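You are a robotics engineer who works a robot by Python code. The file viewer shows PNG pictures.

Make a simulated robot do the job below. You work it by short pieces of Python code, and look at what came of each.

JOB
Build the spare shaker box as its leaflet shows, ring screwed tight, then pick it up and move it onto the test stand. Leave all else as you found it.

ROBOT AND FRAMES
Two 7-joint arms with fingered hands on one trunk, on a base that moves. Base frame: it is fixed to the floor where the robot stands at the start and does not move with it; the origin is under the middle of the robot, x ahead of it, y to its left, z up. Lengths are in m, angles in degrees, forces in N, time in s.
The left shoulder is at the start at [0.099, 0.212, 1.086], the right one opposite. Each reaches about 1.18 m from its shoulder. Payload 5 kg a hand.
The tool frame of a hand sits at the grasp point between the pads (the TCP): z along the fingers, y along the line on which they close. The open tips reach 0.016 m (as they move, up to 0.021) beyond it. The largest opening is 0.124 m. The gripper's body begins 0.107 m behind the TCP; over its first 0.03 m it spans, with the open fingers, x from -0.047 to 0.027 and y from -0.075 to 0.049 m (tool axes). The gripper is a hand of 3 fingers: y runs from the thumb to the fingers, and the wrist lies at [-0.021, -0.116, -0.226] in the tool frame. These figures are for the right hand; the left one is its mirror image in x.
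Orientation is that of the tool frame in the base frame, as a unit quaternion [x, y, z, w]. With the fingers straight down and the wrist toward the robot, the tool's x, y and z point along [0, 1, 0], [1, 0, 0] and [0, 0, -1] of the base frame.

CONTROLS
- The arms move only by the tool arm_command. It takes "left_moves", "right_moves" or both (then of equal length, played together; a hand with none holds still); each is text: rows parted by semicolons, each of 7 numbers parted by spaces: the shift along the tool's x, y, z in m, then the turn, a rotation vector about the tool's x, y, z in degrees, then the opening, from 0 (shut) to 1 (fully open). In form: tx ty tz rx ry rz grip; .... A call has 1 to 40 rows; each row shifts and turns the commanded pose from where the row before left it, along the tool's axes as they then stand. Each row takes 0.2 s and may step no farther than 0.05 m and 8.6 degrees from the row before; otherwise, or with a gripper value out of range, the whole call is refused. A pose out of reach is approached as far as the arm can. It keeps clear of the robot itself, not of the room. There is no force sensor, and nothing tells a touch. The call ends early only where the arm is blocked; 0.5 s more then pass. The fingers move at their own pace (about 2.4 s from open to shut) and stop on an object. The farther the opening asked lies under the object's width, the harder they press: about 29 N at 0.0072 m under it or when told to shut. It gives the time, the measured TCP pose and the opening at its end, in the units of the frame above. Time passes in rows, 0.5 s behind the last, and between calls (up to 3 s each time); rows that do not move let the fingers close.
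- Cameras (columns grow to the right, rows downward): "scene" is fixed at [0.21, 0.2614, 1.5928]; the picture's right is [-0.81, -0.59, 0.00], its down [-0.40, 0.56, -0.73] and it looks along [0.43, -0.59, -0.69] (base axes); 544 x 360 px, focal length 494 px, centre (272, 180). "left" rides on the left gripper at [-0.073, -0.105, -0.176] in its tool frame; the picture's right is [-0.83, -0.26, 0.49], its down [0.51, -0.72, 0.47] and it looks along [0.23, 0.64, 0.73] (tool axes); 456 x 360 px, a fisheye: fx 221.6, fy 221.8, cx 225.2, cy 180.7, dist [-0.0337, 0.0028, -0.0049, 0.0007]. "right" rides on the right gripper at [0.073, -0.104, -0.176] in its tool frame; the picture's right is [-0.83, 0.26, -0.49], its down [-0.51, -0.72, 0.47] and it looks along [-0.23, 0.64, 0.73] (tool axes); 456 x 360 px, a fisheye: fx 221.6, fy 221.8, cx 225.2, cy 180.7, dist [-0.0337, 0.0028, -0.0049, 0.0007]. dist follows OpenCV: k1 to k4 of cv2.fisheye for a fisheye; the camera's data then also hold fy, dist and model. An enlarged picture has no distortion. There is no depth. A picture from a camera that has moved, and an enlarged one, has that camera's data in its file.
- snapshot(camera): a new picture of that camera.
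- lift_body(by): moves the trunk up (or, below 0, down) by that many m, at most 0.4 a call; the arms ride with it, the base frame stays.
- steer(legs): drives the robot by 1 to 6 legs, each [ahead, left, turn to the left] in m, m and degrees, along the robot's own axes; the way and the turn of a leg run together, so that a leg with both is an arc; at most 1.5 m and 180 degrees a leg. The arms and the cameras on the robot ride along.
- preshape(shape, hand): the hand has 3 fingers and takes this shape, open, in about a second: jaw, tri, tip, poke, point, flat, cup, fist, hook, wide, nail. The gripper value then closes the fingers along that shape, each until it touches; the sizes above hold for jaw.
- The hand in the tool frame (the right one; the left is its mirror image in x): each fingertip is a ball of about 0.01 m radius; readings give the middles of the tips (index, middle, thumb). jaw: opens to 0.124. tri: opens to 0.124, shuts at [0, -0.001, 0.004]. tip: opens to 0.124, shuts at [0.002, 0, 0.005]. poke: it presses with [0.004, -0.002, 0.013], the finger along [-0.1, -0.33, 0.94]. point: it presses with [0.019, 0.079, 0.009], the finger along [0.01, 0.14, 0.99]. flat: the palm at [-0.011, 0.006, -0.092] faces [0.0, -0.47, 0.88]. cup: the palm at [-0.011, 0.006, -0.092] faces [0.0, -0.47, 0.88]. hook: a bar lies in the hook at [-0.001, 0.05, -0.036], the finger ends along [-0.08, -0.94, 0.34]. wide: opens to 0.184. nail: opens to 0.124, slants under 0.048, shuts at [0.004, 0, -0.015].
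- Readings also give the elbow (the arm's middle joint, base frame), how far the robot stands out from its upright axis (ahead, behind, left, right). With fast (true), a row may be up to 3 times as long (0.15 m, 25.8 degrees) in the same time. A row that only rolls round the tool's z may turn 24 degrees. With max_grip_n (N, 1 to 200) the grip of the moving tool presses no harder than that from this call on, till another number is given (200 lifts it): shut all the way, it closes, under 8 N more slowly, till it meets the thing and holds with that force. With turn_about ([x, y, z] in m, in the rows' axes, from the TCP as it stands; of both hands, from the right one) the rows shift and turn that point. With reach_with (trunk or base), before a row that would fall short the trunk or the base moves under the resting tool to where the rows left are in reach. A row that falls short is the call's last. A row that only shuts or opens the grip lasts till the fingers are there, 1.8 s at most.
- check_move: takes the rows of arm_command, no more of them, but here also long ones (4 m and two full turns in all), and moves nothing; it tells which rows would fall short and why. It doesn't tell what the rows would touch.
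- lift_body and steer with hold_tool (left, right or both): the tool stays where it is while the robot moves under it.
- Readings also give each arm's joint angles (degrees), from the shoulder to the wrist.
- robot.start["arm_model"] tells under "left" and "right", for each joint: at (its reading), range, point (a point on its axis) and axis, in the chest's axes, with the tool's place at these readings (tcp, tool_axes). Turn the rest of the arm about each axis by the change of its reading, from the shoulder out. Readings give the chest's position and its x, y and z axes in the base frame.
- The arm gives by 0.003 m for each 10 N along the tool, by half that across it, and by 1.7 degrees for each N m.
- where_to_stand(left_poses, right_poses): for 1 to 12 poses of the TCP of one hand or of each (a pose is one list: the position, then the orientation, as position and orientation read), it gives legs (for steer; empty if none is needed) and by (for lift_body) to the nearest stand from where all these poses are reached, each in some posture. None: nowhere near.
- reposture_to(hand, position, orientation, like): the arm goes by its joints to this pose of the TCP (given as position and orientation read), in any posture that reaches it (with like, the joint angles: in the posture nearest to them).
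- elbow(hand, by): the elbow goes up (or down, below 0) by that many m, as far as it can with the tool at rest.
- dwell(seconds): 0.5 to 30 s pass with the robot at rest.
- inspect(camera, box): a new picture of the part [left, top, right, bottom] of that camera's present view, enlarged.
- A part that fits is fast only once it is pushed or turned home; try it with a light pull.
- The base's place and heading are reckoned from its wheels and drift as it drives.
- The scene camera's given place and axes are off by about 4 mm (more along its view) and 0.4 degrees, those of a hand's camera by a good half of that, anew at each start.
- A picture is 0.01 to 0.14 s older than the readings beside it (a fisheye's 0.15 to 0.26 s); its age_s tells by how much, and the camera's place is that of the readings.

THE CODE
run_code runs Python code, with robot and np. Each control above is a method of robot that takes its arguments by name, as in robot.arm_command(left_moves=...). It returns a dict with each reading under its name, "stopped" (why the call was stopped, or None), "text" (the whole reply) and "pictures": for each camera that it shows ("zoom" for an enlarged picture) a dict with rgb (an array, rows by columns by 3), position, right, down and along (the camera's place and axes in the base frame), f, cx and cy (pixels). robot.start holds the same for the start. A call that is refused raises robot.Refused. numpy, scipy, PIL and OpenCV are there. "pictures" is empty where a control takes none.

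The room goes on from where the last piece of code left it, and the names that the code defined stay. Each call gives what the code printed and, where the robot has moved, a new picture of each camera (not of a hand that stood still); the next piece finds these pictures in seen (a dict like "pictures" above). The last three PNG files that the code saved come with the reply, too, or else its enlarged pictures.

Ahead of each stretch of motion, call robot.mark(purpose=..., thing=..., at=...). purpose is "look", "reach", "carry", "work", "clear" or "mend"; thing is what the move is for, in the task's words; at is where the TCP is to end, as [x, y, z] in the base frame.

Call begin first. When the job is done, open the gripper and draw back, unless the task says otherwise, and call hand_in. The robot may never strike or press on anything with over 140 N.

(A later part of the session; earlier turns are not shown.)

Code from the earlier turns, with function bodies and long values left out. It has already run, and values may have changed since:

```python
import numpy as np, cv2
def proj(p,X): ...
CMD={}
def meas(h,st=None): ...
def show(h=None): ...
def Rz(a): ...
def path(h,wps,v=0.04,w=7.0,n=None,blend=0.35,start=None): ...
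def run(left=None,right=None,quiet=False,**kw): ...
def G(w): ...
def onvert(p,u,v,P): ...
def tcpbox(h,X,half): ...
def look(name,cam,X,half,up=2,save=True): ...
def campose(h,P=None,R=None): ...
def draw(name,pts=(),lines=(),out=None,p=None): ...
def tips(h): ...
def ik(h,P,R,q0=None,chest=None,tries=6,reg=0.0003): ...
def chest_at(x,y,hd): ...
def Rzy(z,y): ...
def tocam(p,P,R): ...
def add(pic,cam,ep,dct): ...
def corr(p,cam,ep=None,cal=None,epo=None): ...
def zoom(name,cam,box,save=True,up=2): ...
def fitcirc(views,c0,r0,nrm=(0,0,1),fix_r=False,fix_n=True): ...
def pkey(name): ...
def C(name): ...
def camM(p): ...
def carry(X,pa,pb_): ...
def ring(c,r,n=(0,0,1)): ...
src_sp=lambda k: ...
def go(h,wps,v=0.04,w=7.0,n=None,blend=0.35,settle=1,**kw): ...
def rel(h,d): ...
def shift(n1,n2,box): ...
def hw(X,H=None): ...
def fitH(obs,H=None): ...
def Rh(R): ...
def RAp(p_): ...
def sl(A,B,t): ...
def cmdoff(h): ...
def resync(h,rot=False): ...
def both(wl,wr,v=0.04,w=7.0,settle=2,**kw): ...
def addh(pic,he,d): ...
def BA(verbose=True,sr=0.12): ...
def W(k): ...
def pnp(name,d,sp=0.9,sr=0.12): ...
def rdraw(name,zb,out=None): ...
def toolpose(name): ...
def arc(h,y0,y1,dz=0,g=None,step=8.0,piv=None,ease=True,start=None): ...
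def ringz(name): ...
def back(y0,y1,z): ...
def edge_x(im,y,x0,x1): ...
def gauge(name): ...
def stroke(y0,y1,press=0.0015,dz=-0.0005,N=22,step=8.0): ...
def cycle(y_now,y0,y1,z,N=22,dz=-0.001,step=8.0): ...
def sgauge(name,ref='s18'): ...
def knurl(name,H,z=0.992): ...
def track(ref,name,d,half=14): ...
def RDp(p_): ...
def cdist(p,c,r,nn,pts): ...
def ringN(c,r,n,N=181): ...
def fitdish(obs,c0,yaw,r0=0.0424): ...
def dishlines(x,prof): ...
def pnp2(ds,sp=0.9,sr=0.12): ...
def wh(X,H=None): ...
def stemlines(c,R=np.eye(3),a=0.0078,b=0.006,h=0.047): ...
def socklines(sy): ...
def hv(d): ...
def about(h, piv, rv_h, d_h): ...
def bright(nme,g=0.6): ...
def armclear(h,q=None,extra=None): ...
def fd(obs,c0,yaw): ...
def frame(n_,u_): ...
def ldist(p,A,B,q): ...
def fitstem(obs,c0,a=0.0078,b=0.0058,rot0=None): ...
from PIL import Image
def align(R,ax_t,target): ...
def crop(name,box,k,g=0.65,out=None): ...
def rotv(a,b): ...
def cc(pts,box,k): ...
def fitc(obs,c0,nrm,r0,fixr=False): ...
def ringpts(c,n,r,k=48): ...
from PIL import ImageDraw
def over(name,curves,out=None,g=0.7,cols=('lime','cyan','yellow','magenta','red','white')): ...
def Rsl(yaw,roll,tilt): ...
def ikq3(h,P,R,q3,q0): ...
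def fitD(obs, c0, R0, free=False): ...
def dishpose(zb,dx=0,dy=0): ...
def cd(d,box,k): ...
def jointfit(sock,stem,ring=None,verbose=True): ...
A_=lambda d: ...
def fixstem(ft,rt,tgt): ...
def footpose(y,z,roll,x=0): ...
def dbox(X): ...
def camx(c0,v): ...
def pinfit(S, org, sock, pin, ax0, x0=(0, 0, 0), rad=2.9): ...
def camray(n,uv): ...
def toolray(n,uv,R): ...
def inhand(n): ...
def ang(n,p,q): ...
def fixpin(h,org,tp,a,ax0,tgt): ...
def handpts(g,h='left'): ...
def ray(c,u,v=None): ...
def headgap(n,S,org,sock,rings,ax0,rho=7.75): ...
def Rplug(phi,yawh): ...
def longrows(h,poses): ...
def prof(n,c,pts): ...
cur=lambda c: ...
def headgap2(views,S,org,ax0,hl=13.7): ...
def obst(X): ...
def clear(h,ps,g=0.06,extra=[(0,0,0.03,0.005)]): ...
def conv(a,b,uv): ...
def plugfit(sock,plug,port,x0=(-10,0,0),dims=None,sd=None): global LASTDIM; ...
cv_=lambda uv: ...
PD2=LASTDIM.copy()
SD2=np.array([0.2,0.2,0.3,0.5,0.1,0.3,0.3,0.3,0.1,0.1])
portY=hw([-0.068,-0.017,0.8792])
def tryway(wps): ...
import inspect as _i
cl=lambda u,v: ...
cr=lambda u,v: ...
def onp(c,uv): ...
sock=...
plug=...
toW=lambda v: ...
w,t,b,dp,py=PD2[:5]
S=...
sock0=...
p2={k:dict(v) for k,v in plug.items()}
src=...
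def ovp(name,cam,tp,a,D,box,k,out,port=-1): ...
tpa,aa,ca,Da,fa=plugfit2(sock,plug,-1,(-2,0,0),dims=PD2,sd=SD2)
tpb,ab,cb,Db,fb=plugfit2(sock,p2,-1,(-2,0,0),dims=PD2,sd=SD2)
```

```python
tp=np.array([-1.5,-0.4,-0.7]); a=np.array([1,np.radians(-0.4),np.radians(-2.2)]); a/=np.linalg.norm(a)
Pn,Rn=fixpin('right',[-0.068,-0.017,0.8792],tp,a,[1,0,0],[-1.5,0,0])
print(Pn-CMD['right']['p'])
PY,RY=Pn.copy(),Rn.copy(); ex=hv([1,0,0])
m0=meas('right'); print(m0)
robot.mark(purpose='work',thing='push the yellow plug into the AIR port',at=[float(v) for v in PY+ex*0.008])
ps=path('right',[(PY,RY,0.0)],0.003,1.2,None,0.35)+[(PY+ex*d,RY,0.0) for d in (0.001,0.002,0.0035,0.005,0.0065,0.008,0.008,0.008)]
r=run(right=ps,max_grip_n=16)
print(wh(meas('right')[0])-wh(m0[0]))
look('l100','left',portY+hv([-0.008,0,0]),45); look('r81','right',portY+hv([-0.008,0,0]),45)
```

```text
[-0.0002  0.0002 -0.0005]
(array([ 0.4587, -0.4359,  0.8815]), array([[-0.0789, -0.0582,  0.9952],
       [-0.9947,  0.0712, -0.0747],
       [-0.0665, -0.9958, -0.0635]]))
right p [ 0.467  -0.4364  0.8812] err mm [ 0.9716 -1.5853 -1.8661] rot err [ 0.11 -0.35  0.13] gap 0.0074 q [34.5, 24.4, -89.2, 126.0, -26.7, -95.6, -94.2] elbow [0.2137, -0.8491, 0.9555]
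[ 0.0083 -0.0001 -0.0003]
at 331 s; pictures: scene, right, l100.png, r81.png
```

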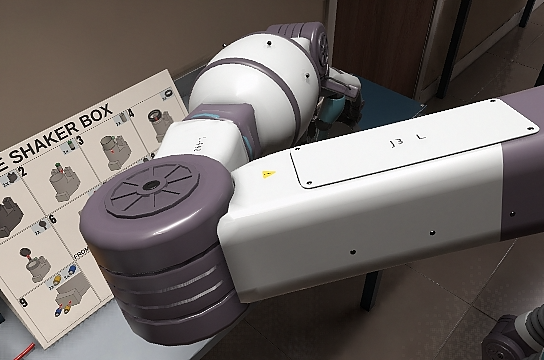

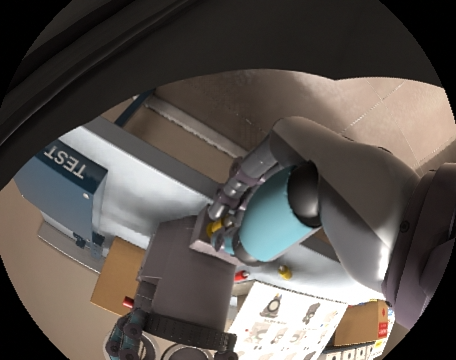

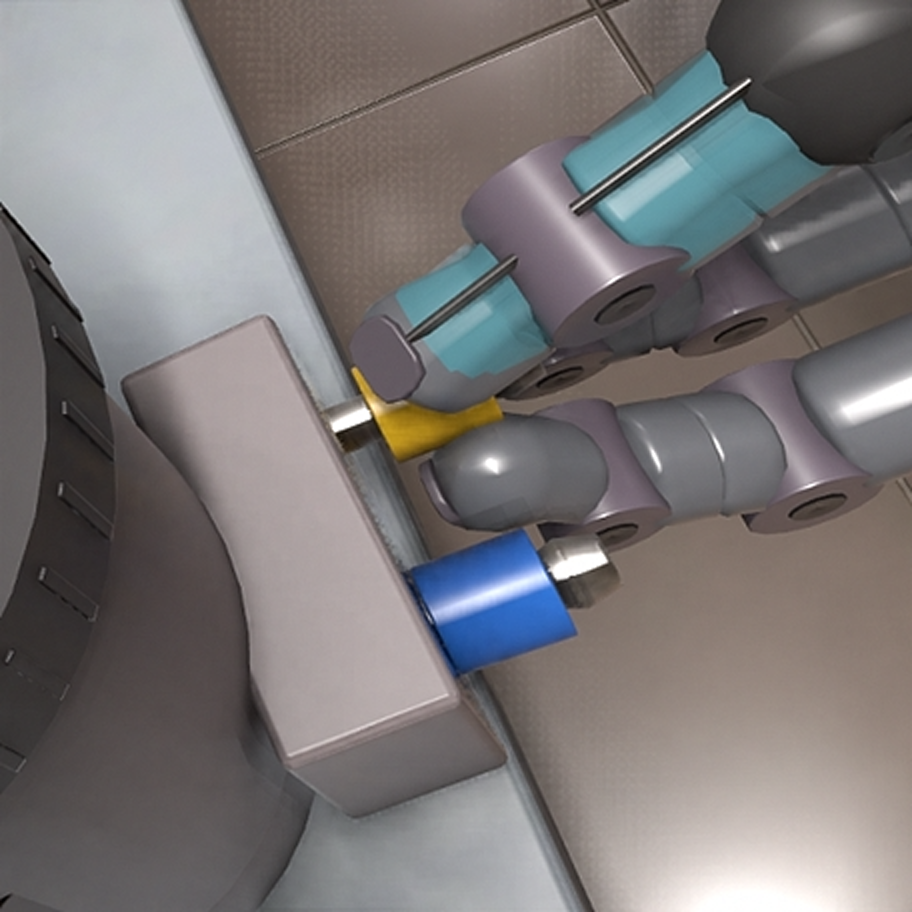

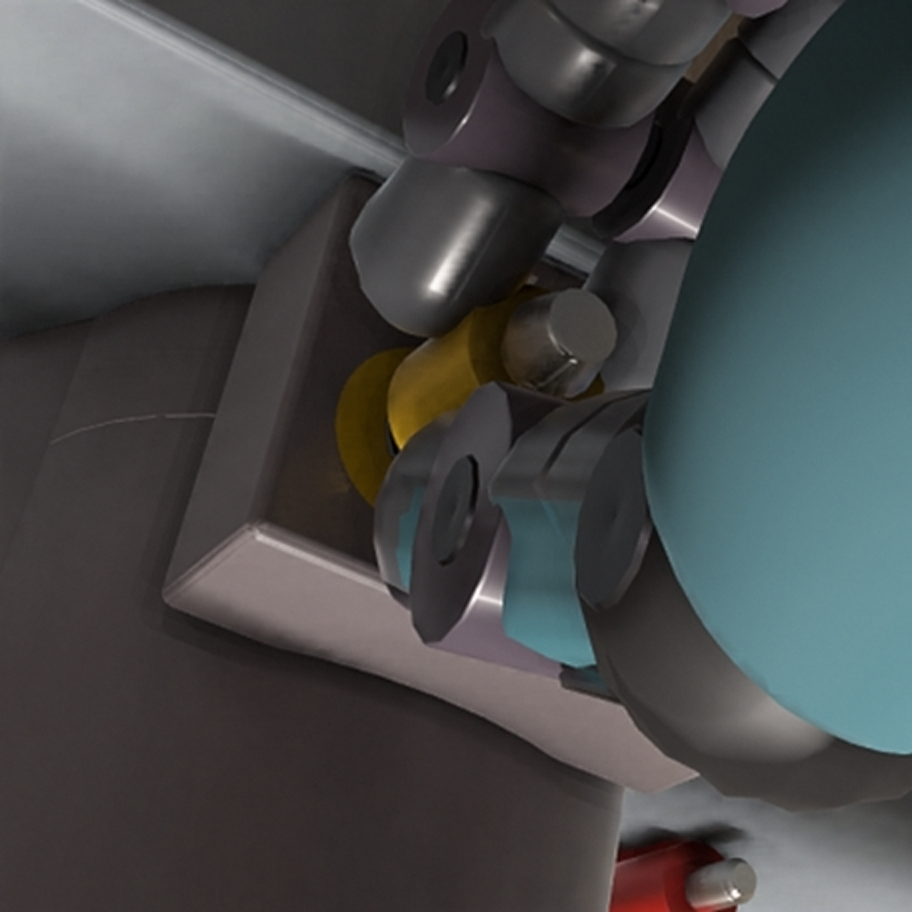

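```python
robot.mark(purpose='work',thing='push the yellow plug into the AIR port',at=[float(v) for v in PY+ex*0.015])
ps=[(PY+ex*d,RY,0.0) for d in (0.0095,0.011,0.0125,0.014,0.0155,0.017,0.0185,0.020,0.0215,0.023,0.023,0.023)]
r=run(right=ps,max_grip_n=29)
print(wh(meas('right')[0])-wh(m0[0])); show('left')
look('l101','left',portY+hv([-0.008,0,0]),45); look('r82','right',portY+hv([-0.008,0,0]),45)
```

```text
right p [ 0.4764 -0.4344  0.8819] err mm [-4.6102  1.1524 -1.1661] rot err [ 0.11 -0.35  0.13] gap 0.0043 q [35.2, 24.4, -88.4, 125.5, -25.6, -94.8, -94.4] elbow [0.2188, -0.8498, 0.9556]
[0.0176 0.0024 0.0004]
left p [ 0.5625 -0.4233  0.9959] err mm [2.7006 0.6184 6.4   ] rot err [-0.11 -0.46  0.32] gap 0.0966 q [85.0, 56.2, -91.4, 122.2, 87.0, -47.0, -20.7] elbow [0.4204, 0.0996, 1.2855]
at 334 s; pictures: scene, right, l101.png, r82.png
```

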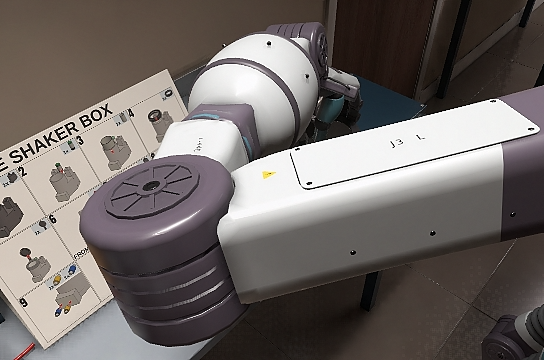

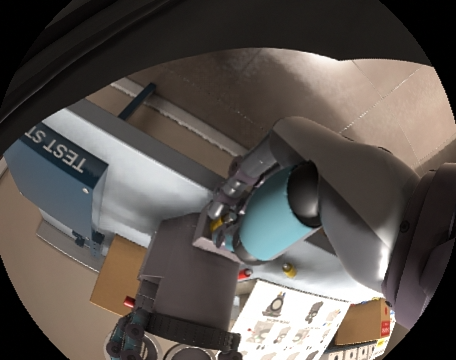

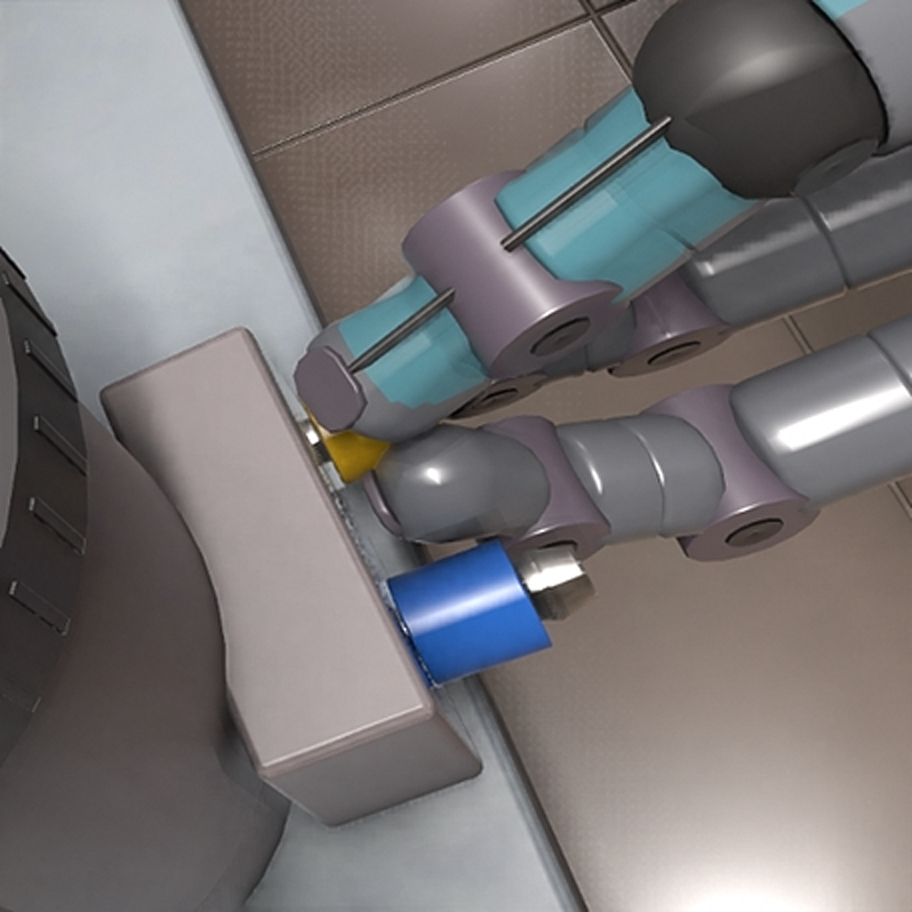

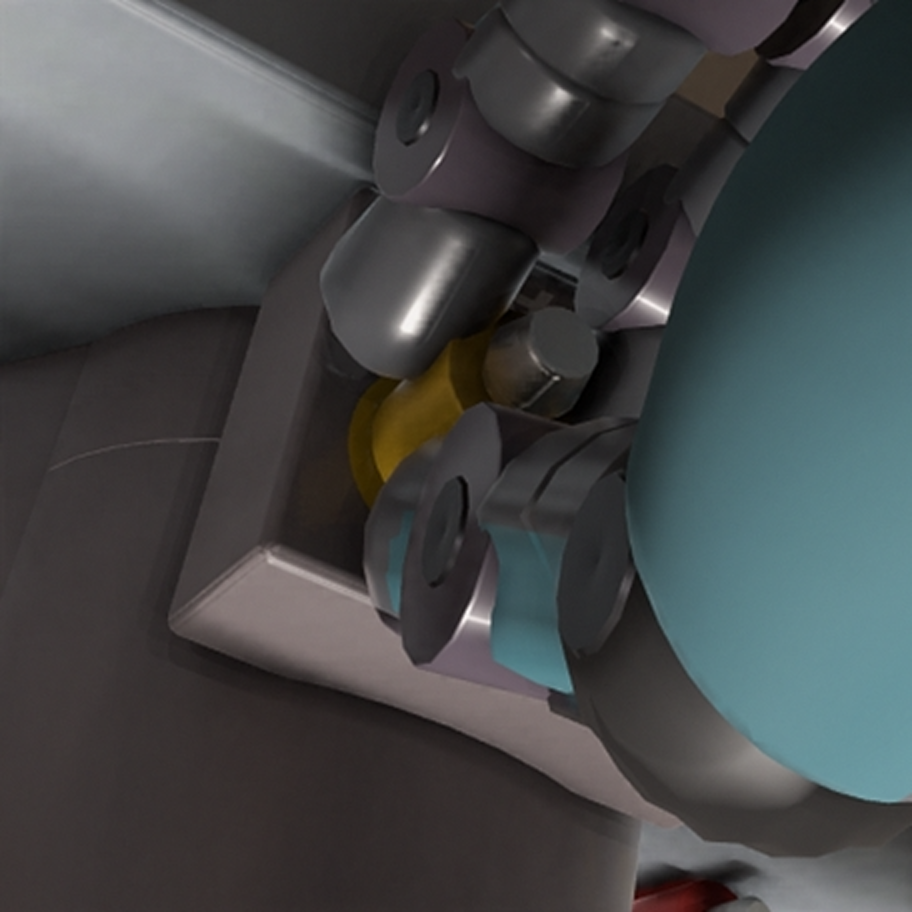

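```python
look('l102','left',portY+hv([0.0,0,0]),30); crop('r82',(310,250,660,550),3,0.5)
print([np.round(wh(t),4) for t in tips('right')],[np.round(wh(t),4) for t in tips('left')])
```

```text
[array([-0.0765, -0.0273,  0.8699]), array([-0.0791, -0.0003,  0.8789]), array([-0.0791, -0.015 ,  0.8934])] [array([-0.0038, -0.0558,  0.9915]), array([ 0.0218, -0.0552,  0.992 ]), array([0.0008, 0.0579, 0.9924])]
at 334 s; pictures: l102.png, c_r82.png
```

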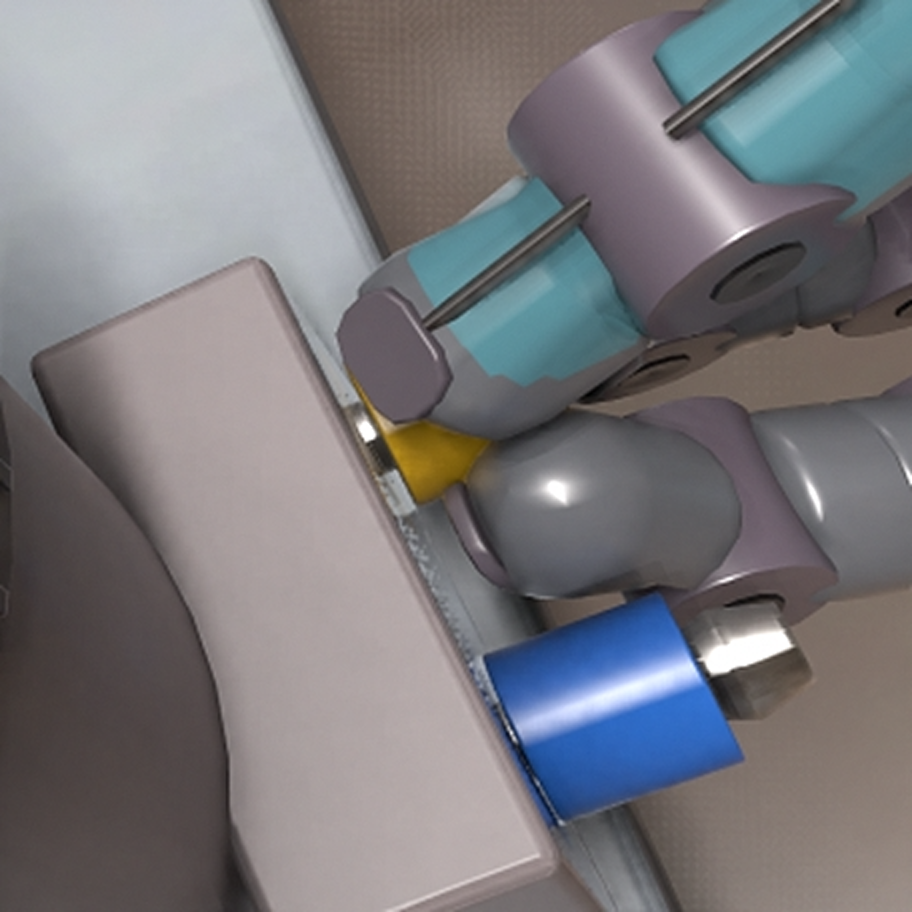

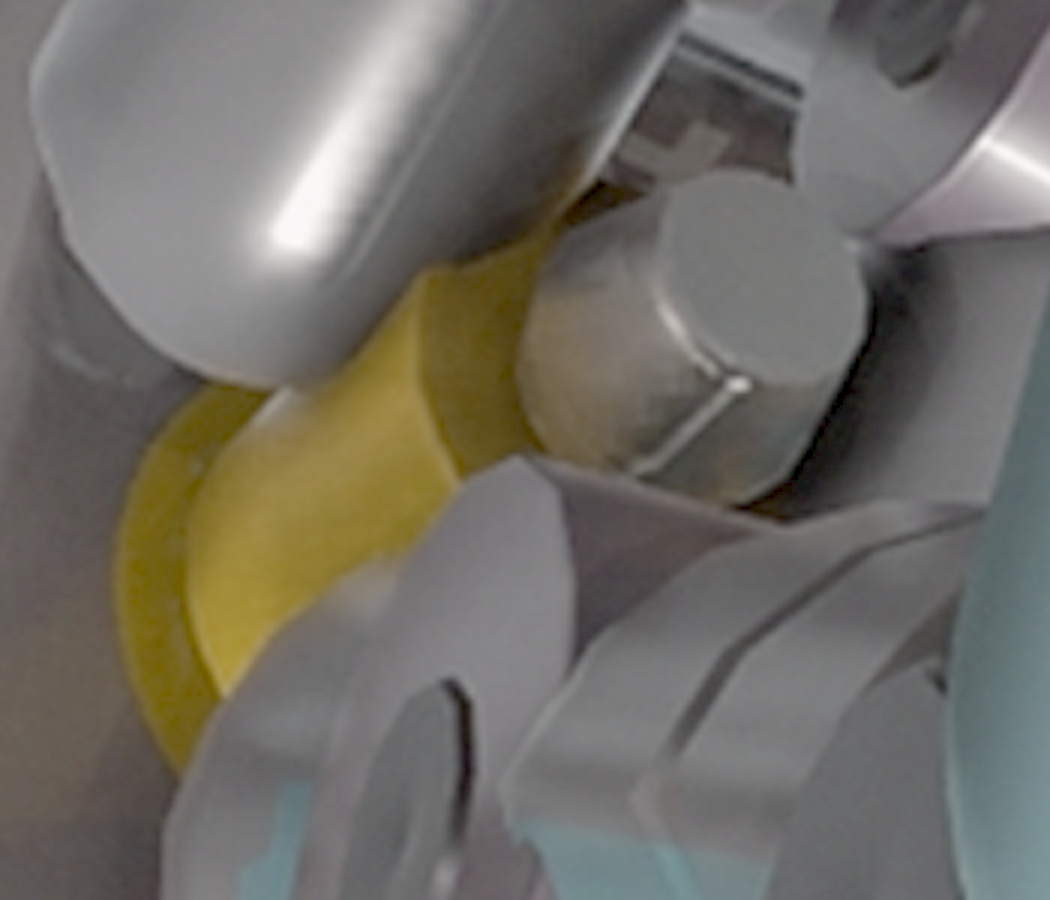

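```python
ey=hv([0,1,0]); ez=np.array([0,0,1.])
o=ey*0.0024+ez*0.0006
ps=[(PY+ex*0.023+o*0.5,RY,0.0),(PY+ex*0.023+o,RY,0.0)]+[(PY+ex*d+o,RY,0.0) for d in (0.024,0.025,0.026,0.027,0.027,0.027)]
r=run(right=ps)
print(wh(meas('right')[0])-wh(m0[0])); show('left')
look('l103','left',portY+hv([0.0,0,0]),30); look('r83','right',portY+hv([-0.008,0,0]),45)
print([np.round(wh(t),4) for t in tips('right')],[np.round(wh(t),4) for t in tips('left')])
```

```text
right p [ 0.479  -0.4343  0.8836] err mm [-6.1234 -0.9479 -0.0661] rot err [ 0.11 -0.35 -0.1 ] gap 0.0041 q [35.3, 24.1, -88.2, 125.3, -25.4, -95.1, -94.6] elbow [0.2242, -0.8445, 0.9567]
[0.0202 0.0026 0.0021]
left p [ 0.5624 -0.4233  0.9959] err mm [2.6006 0.6184 6.4   ] rot err [-0.11 -0.46  0.21] gap 0.0967 q [85.0, 56.2, -91.4, 122.1, 87.1, -47.0, -20.9] elbow [0.4204, 0.0996, 1.2855]
[array([-0.0743, -0.0277,  0.8706]), array([-0.0765, -0.0012,  0.8816]), array([-0.0764, -0.0159,  0.8949])] [array([-0.004 , -0.0558,  0.9915]), array([ 0.0215, -0.0552,  0.992 ]), array([0.0008, 0.0579, 0.9924])]
at 336 s; pictures: scene, l103.png, r83.png
```

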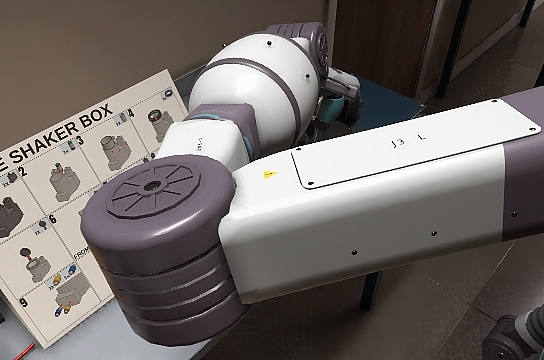

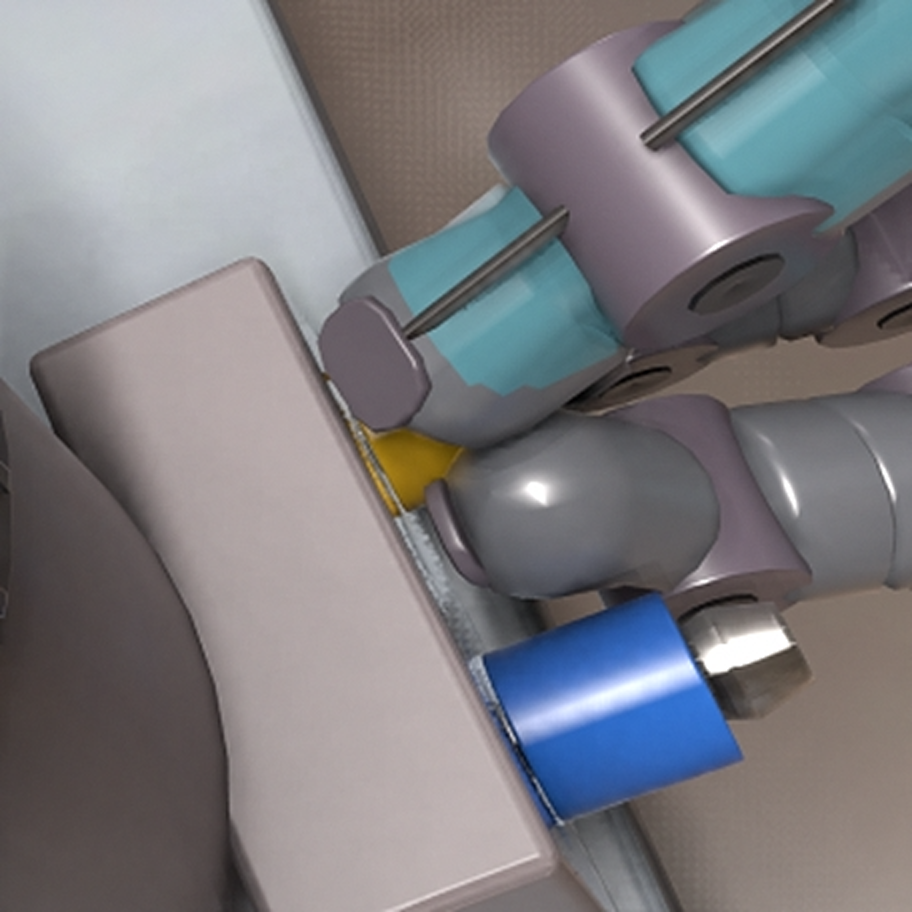

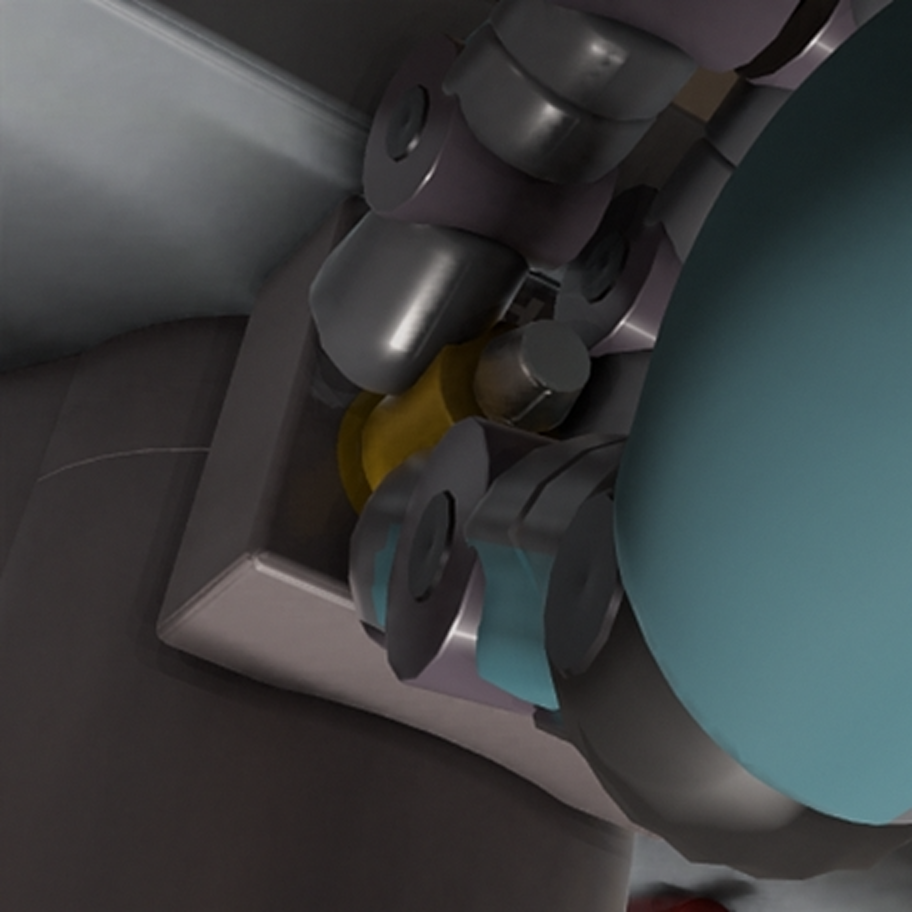

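```python
robot.mark(purpose='work',thing='try the yellow plug with a light pull',at=[float(v) for v in PY+ex*0.015+o])
ps=[(PY+ex*d+o,RY,0.0) for d in (0.025,0.023,0.021,0.019,0.017,0.0155,0.0145,0.0145,0.0145)]
r=run(right=ps)
print(wh(meas('right')[0])-wh(m0[0])); show('left')
look('l104','left',portY+hv([0.0,0,0]),30)
print([np.round(wh(t),4) for t in tips('right')],[np.round(wh(t),4) for t in tips('left')])
```

```text
right p [ 0.4745 -0.4335  0.8842] err mm [ 1.8614 -0.7627  0.5339] rot err [ 0.05 -0.52 -0.04] gap 0.0037 q [34.9, 24.1, -88.5, 125.5, -26.2, -95.3, -94.5] elbow [0.2195, -0.8451, 0.954]
[0.0157 0.0032 0.0027]
left p [ 0.5609 -0.423   0.994 ] err mm [1.1006 0.9184 4.5   ] rot err [-0.11 -0.34 -0.13] gap 0.0965 q [85.0, 56.2, -91.4, 122.2, 87.6, -47.2, -21.3] elbow [0.4204, 0.0996, 1.2855]
[array([-0.0785, -0.0257,  0.8698]), array([-0.0808, -0.001 ,  0.8828]), array([-0.0812, -0.0154,  0.8953])] [array([-0.0056, -0.0559,  0.9878]), array([ 0.0194, -0.0541,  0.9891]), array([-0.0016,  0.0585,  0.9903])]
at 338 s; pictures: scene, right, l104.png
```

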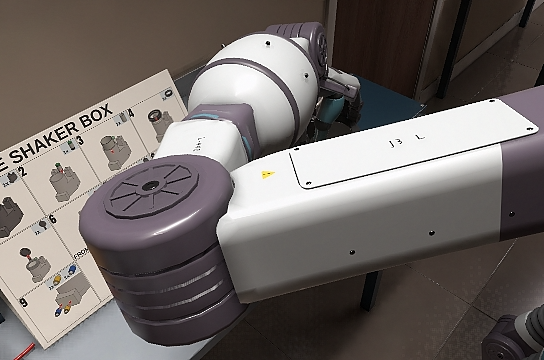

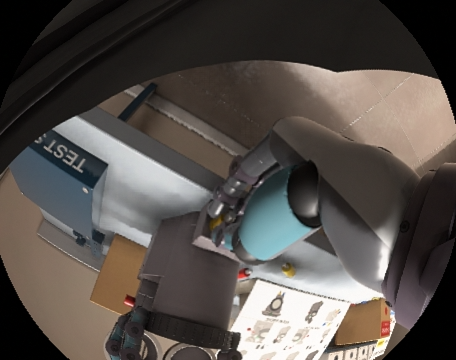

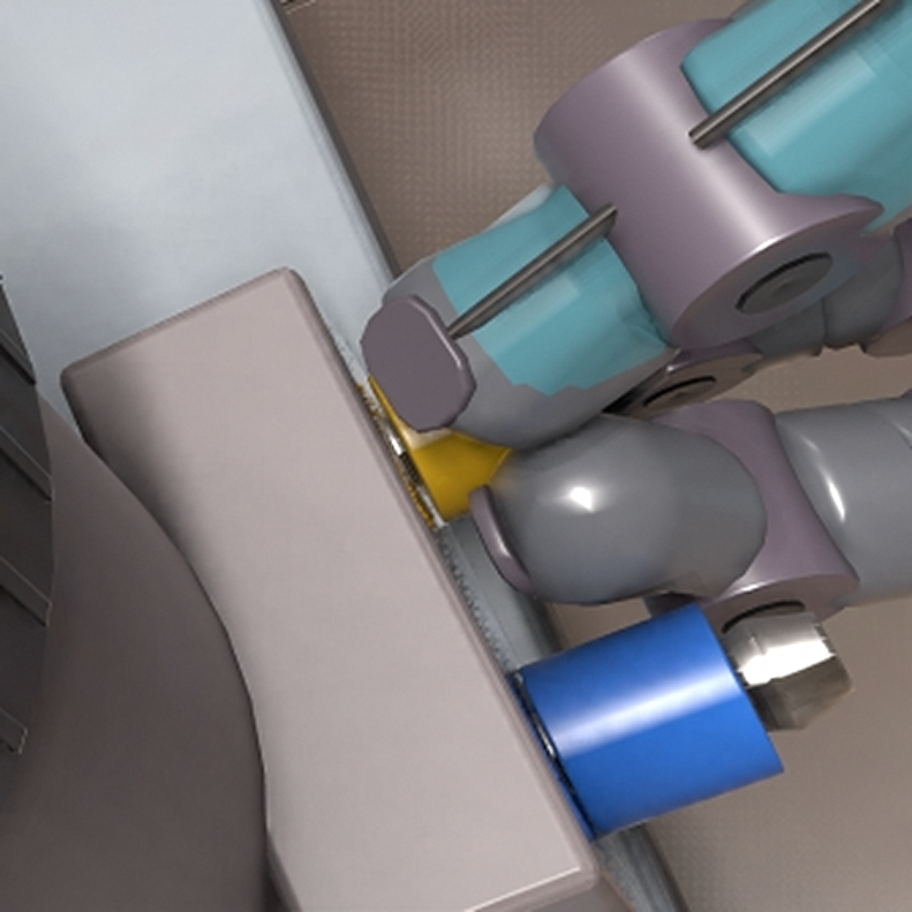

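```python
crop('l103',(290,340,610,860),2,0.7); crop('l104',(320,350,640,870),2,0.7)
im=Image.new('RGB',(1280,1040)); im.paste(Image.open('/tmp/c_l103.png'),(0,0)); im.paste(Image.open('/tmp/c_l104.png'),(640,0)); im.save('/tmp/cmp.png')
look('r84','right',portY+hv([-0.008,0,0]),30)
```

```text
at 338 s; pictures: c_l104.png, cmp.png, r84.png
```

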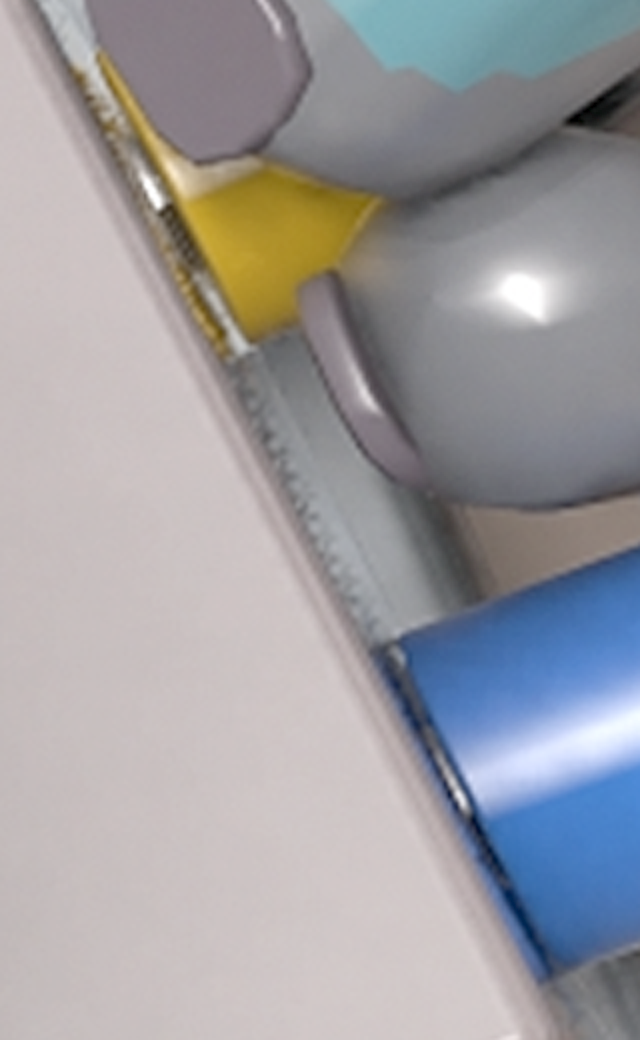

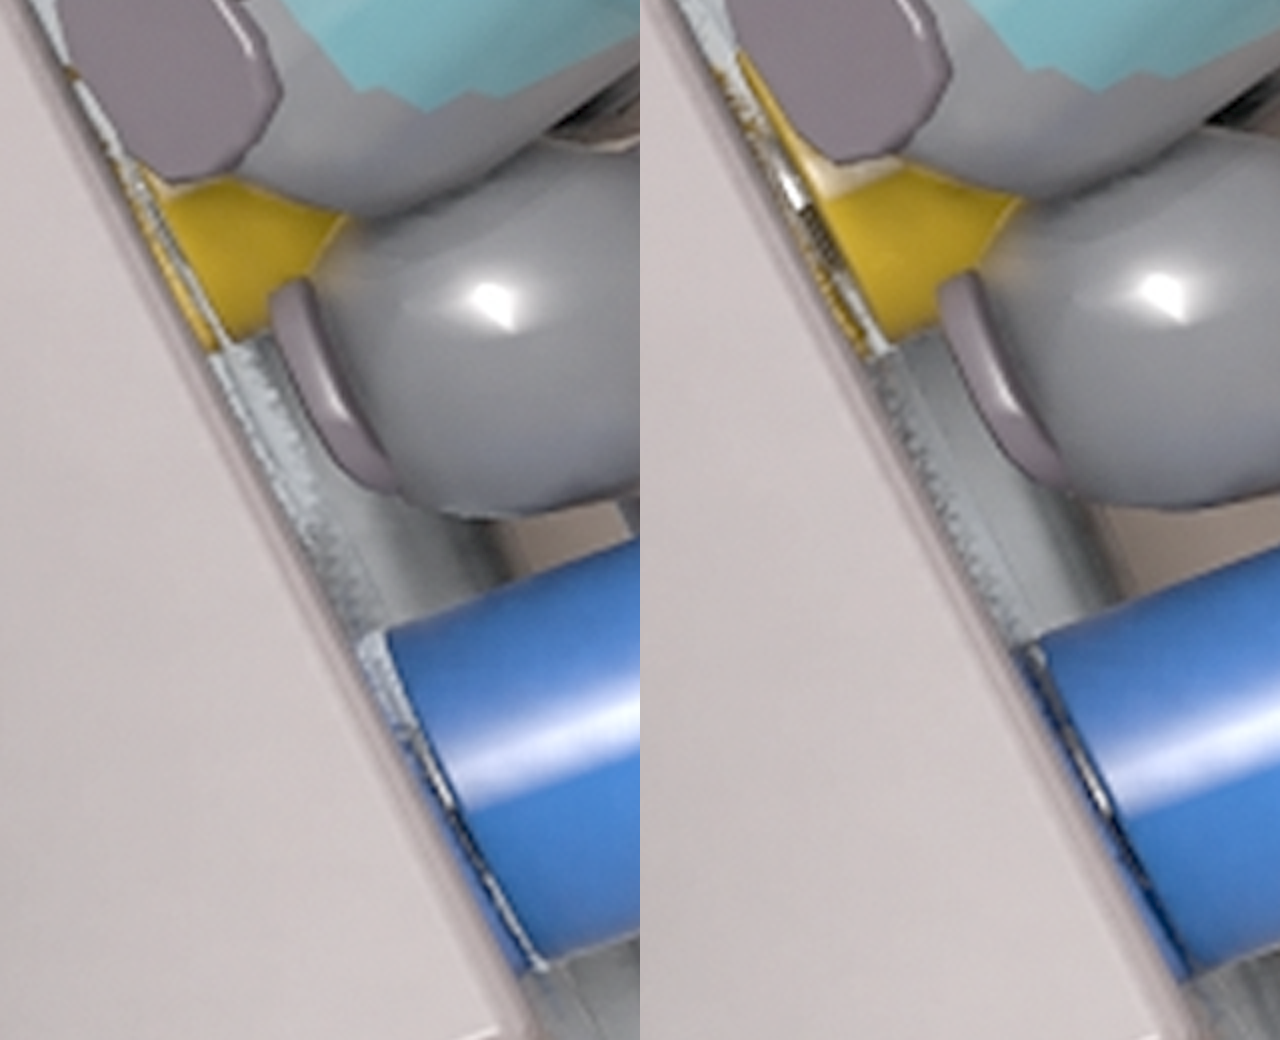

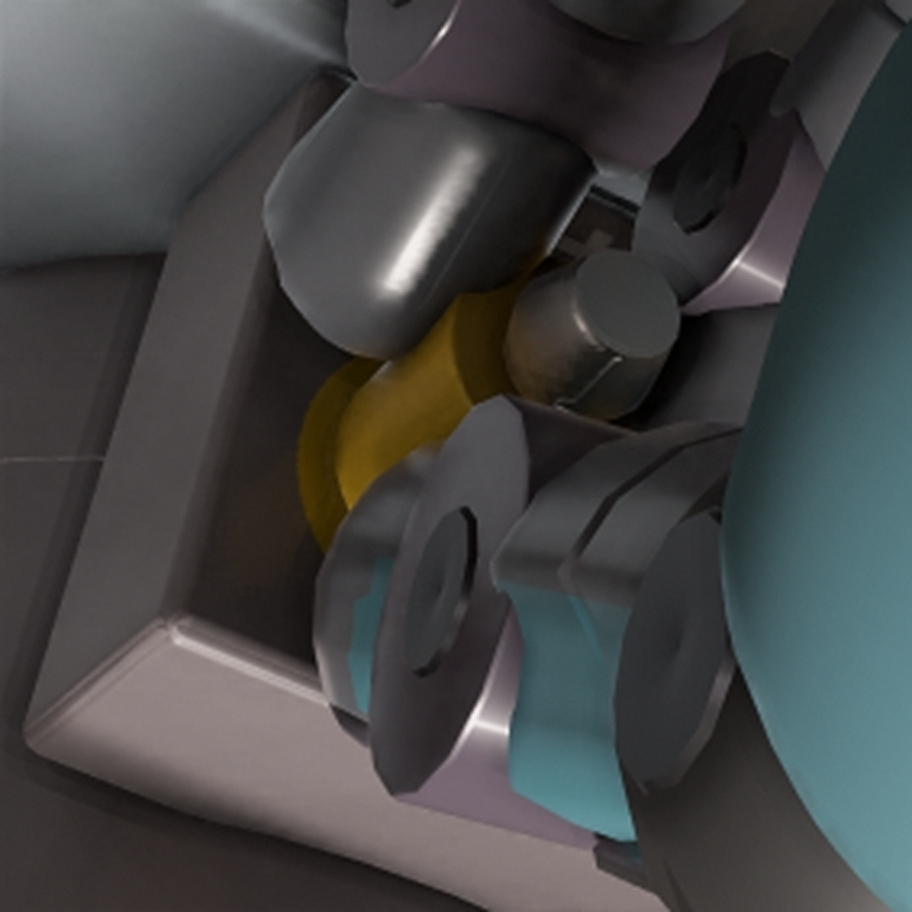

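```python
ps=[(PY+ex*d+o,RY,0.0) for d in (0.0135,0.0125,0.0125,0.0125)]
r=run(right=ps)
print(wh(meas('right')[0])-wh(m0[0])); show('left')
look('l105','left',portY+hv([0.0,0,0]),30,save=False)
crop('l105',(320,350,640,870),2,0.7)
im=Image.new('RGB',(1280,1040)); im.paste(Image.open('/tmp/c_l104.png'),(0,0)); im.paste(Image.open('/tmp/c_l105.png'),(640,0)); im.save('/tmp/cmp.png')
print([np.round(wh(t),4) for t in tips('right')],[np.round(wh(t),4) for t in tips('left')])
```

```text
right p [ 0.4731 -0.4347  0.8833] err mm [ 2.459  -2.0611 -0.3661] rot err [ 0.05 -0.52 -0.04] gap 0.0034 q [34.8, 24.1, -88.6, 125.7, -26.3, -95.4, -94.5] elbow [0.2181, -0.8464, 0.9543]
[0.0143 0.0019 0.0018]
left p [ 0.5607 -0.424   0.9938] err mm [ 0.9006 -0.0816  4.3   ] rot err [-0.11 -0.23 -0.13] gap 0.0966 q [85.0, 56.2, -91.4, 122.3, 87.6, -47.3, -21.3] elbow [0.4204, 0.0996, 1.2855]
[array([-0.0791, -0.0272,  0.8687]), array([-0.0829, -0.0015,  0.8806]), array([-0.0826, -0.0166,  0.8944])] [array([-0.0058, -0.0569,  0.9877]), array([ 0.0193, -0.0551,  0.9889]), array([-0.0029,  0.0589,  0.9902])]
at 338 s; pictures: scene, c_l105.png, cmp.png
```

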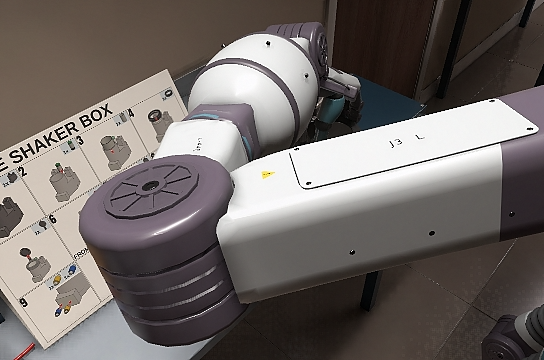

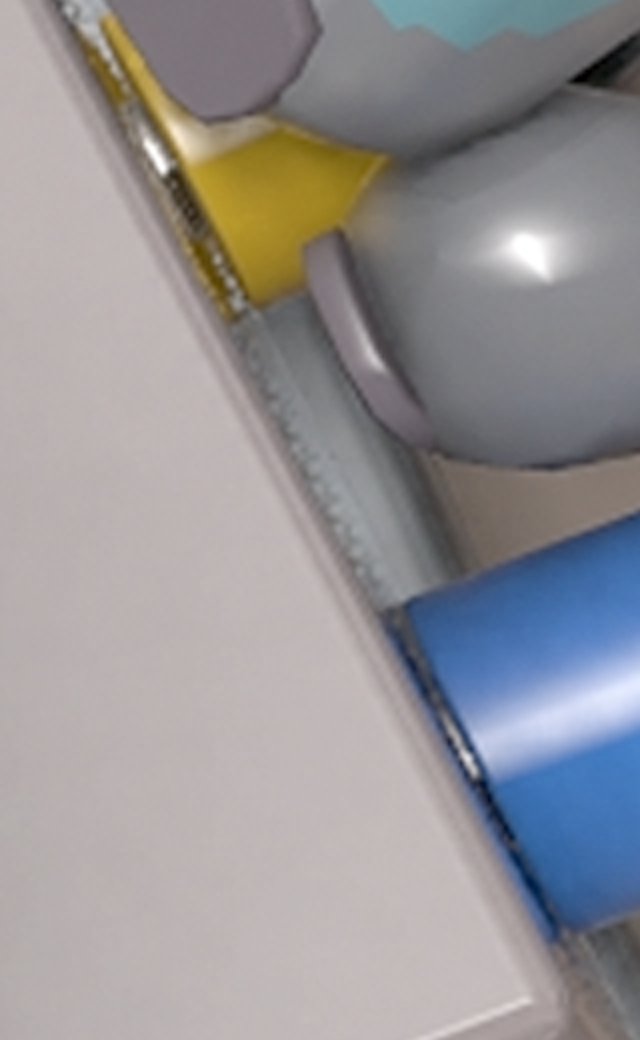

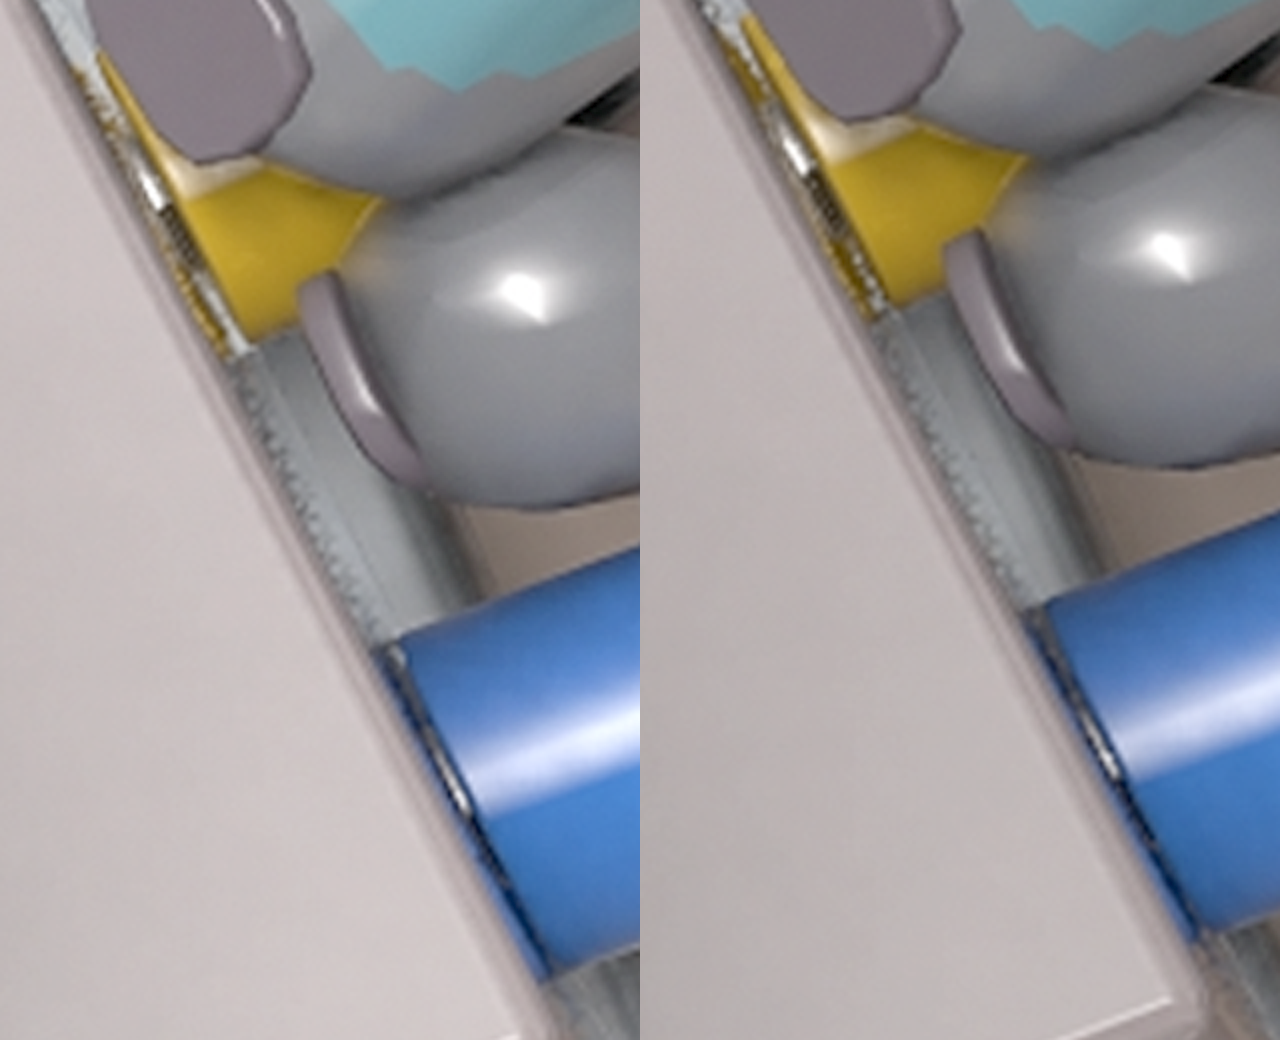

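```python
robot.mark(purpose='work',thing='snug the yellow plug',at=[float(v) for v in PY+ex*0.017+o])
ps=[(PY+ex*d+o,RY,0.0) for d in (0.015,0.0175,0.020,0.022,0.022,0.020,0.018,0.017)]
r=run(right=ps)
look('l106','left',portY+hv([0.0,0,0]),30,save=False)
robot.mark(purpose='clear',thing='yellow plug',at=[float(v) for v in PY+ex*0.017+o])
P=PY+ex*0.017+o
r=run(right=[(P,RY,G(0.019)),(P,RY,G(0.019))])
show('left')
look('l107','left',portY+hv([0.0,0,0]),30); look('r85','right',portY+hv([-0.008,0,0]),45)
crop('l106',(320,350,640,870),2,0.7);crop('l107',(320,350,640,870),2,0.7)
im=Image.new('RGB',(1280,1040)); im.paste(Image.open('/tmp/c_l106.png'),(0,0)); im.paste(Image.open('/tmp/c_l107.png'),(640,0)); im.save('/tmp/cmp.png')
Image.fromarray(C('l107')['rgb']).save('/tmp/l107.png');Image.fromarray(C('r85')['rgb']).save('/tmp/r85.png')
print([np.round(wh(t),4) for t in tips('right')],[np.round(wh(t),4) for t in tips('left')])
```

```text
right p [ 0.4773 -0.4327  0.8834] err mm [ 2.1645  0.1602 -0.2661] rot err [ 0.16 -0.4  -0.27] gap 0.0034 q [34.9, 24.0, -88.4, 125.5, -26.0, -95.3, -94.5] elbow [0.2183, -0.846, 0.9549]
right p [ 0.4773 -0.4328  0.881 ] err mm [ 2.1645  0.0602 -2.6661] rot err [ 0.11 -0.35  0.13] gap 0.0209 q [35.0, 24.0, -88.4, 125.3, -25.9, -95.0, -94.6] elbow [0.2191, -0.8413, 0.956]
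left p [ 0.5611 -0.4237  0.9937] err mm [1.3006 0.2184 4.2   ] rot err [-0.11 -0.12 -0.02] gap 0.0956 q [84.9, 56.3, -91.4, 122.3, 87.4, -47.1, -21.0] elbow [0.4227, 0.1017, 1.2912]
[array([-0.0767, -0.024 ,  0.8593]), array([-0.0761,  0.0004,  0.8623]), array([-0.0763, -0.0146,  0.902 ])] [array([-0.0053, -0.0566,  0.9876]), array([ 0.0197, -0.0548,  0.9887]), array([-0.0009,  0.0589,  0.9888])]
at 342 s; pictures: scene, right, cmp.png, l107.png, r85.png
```

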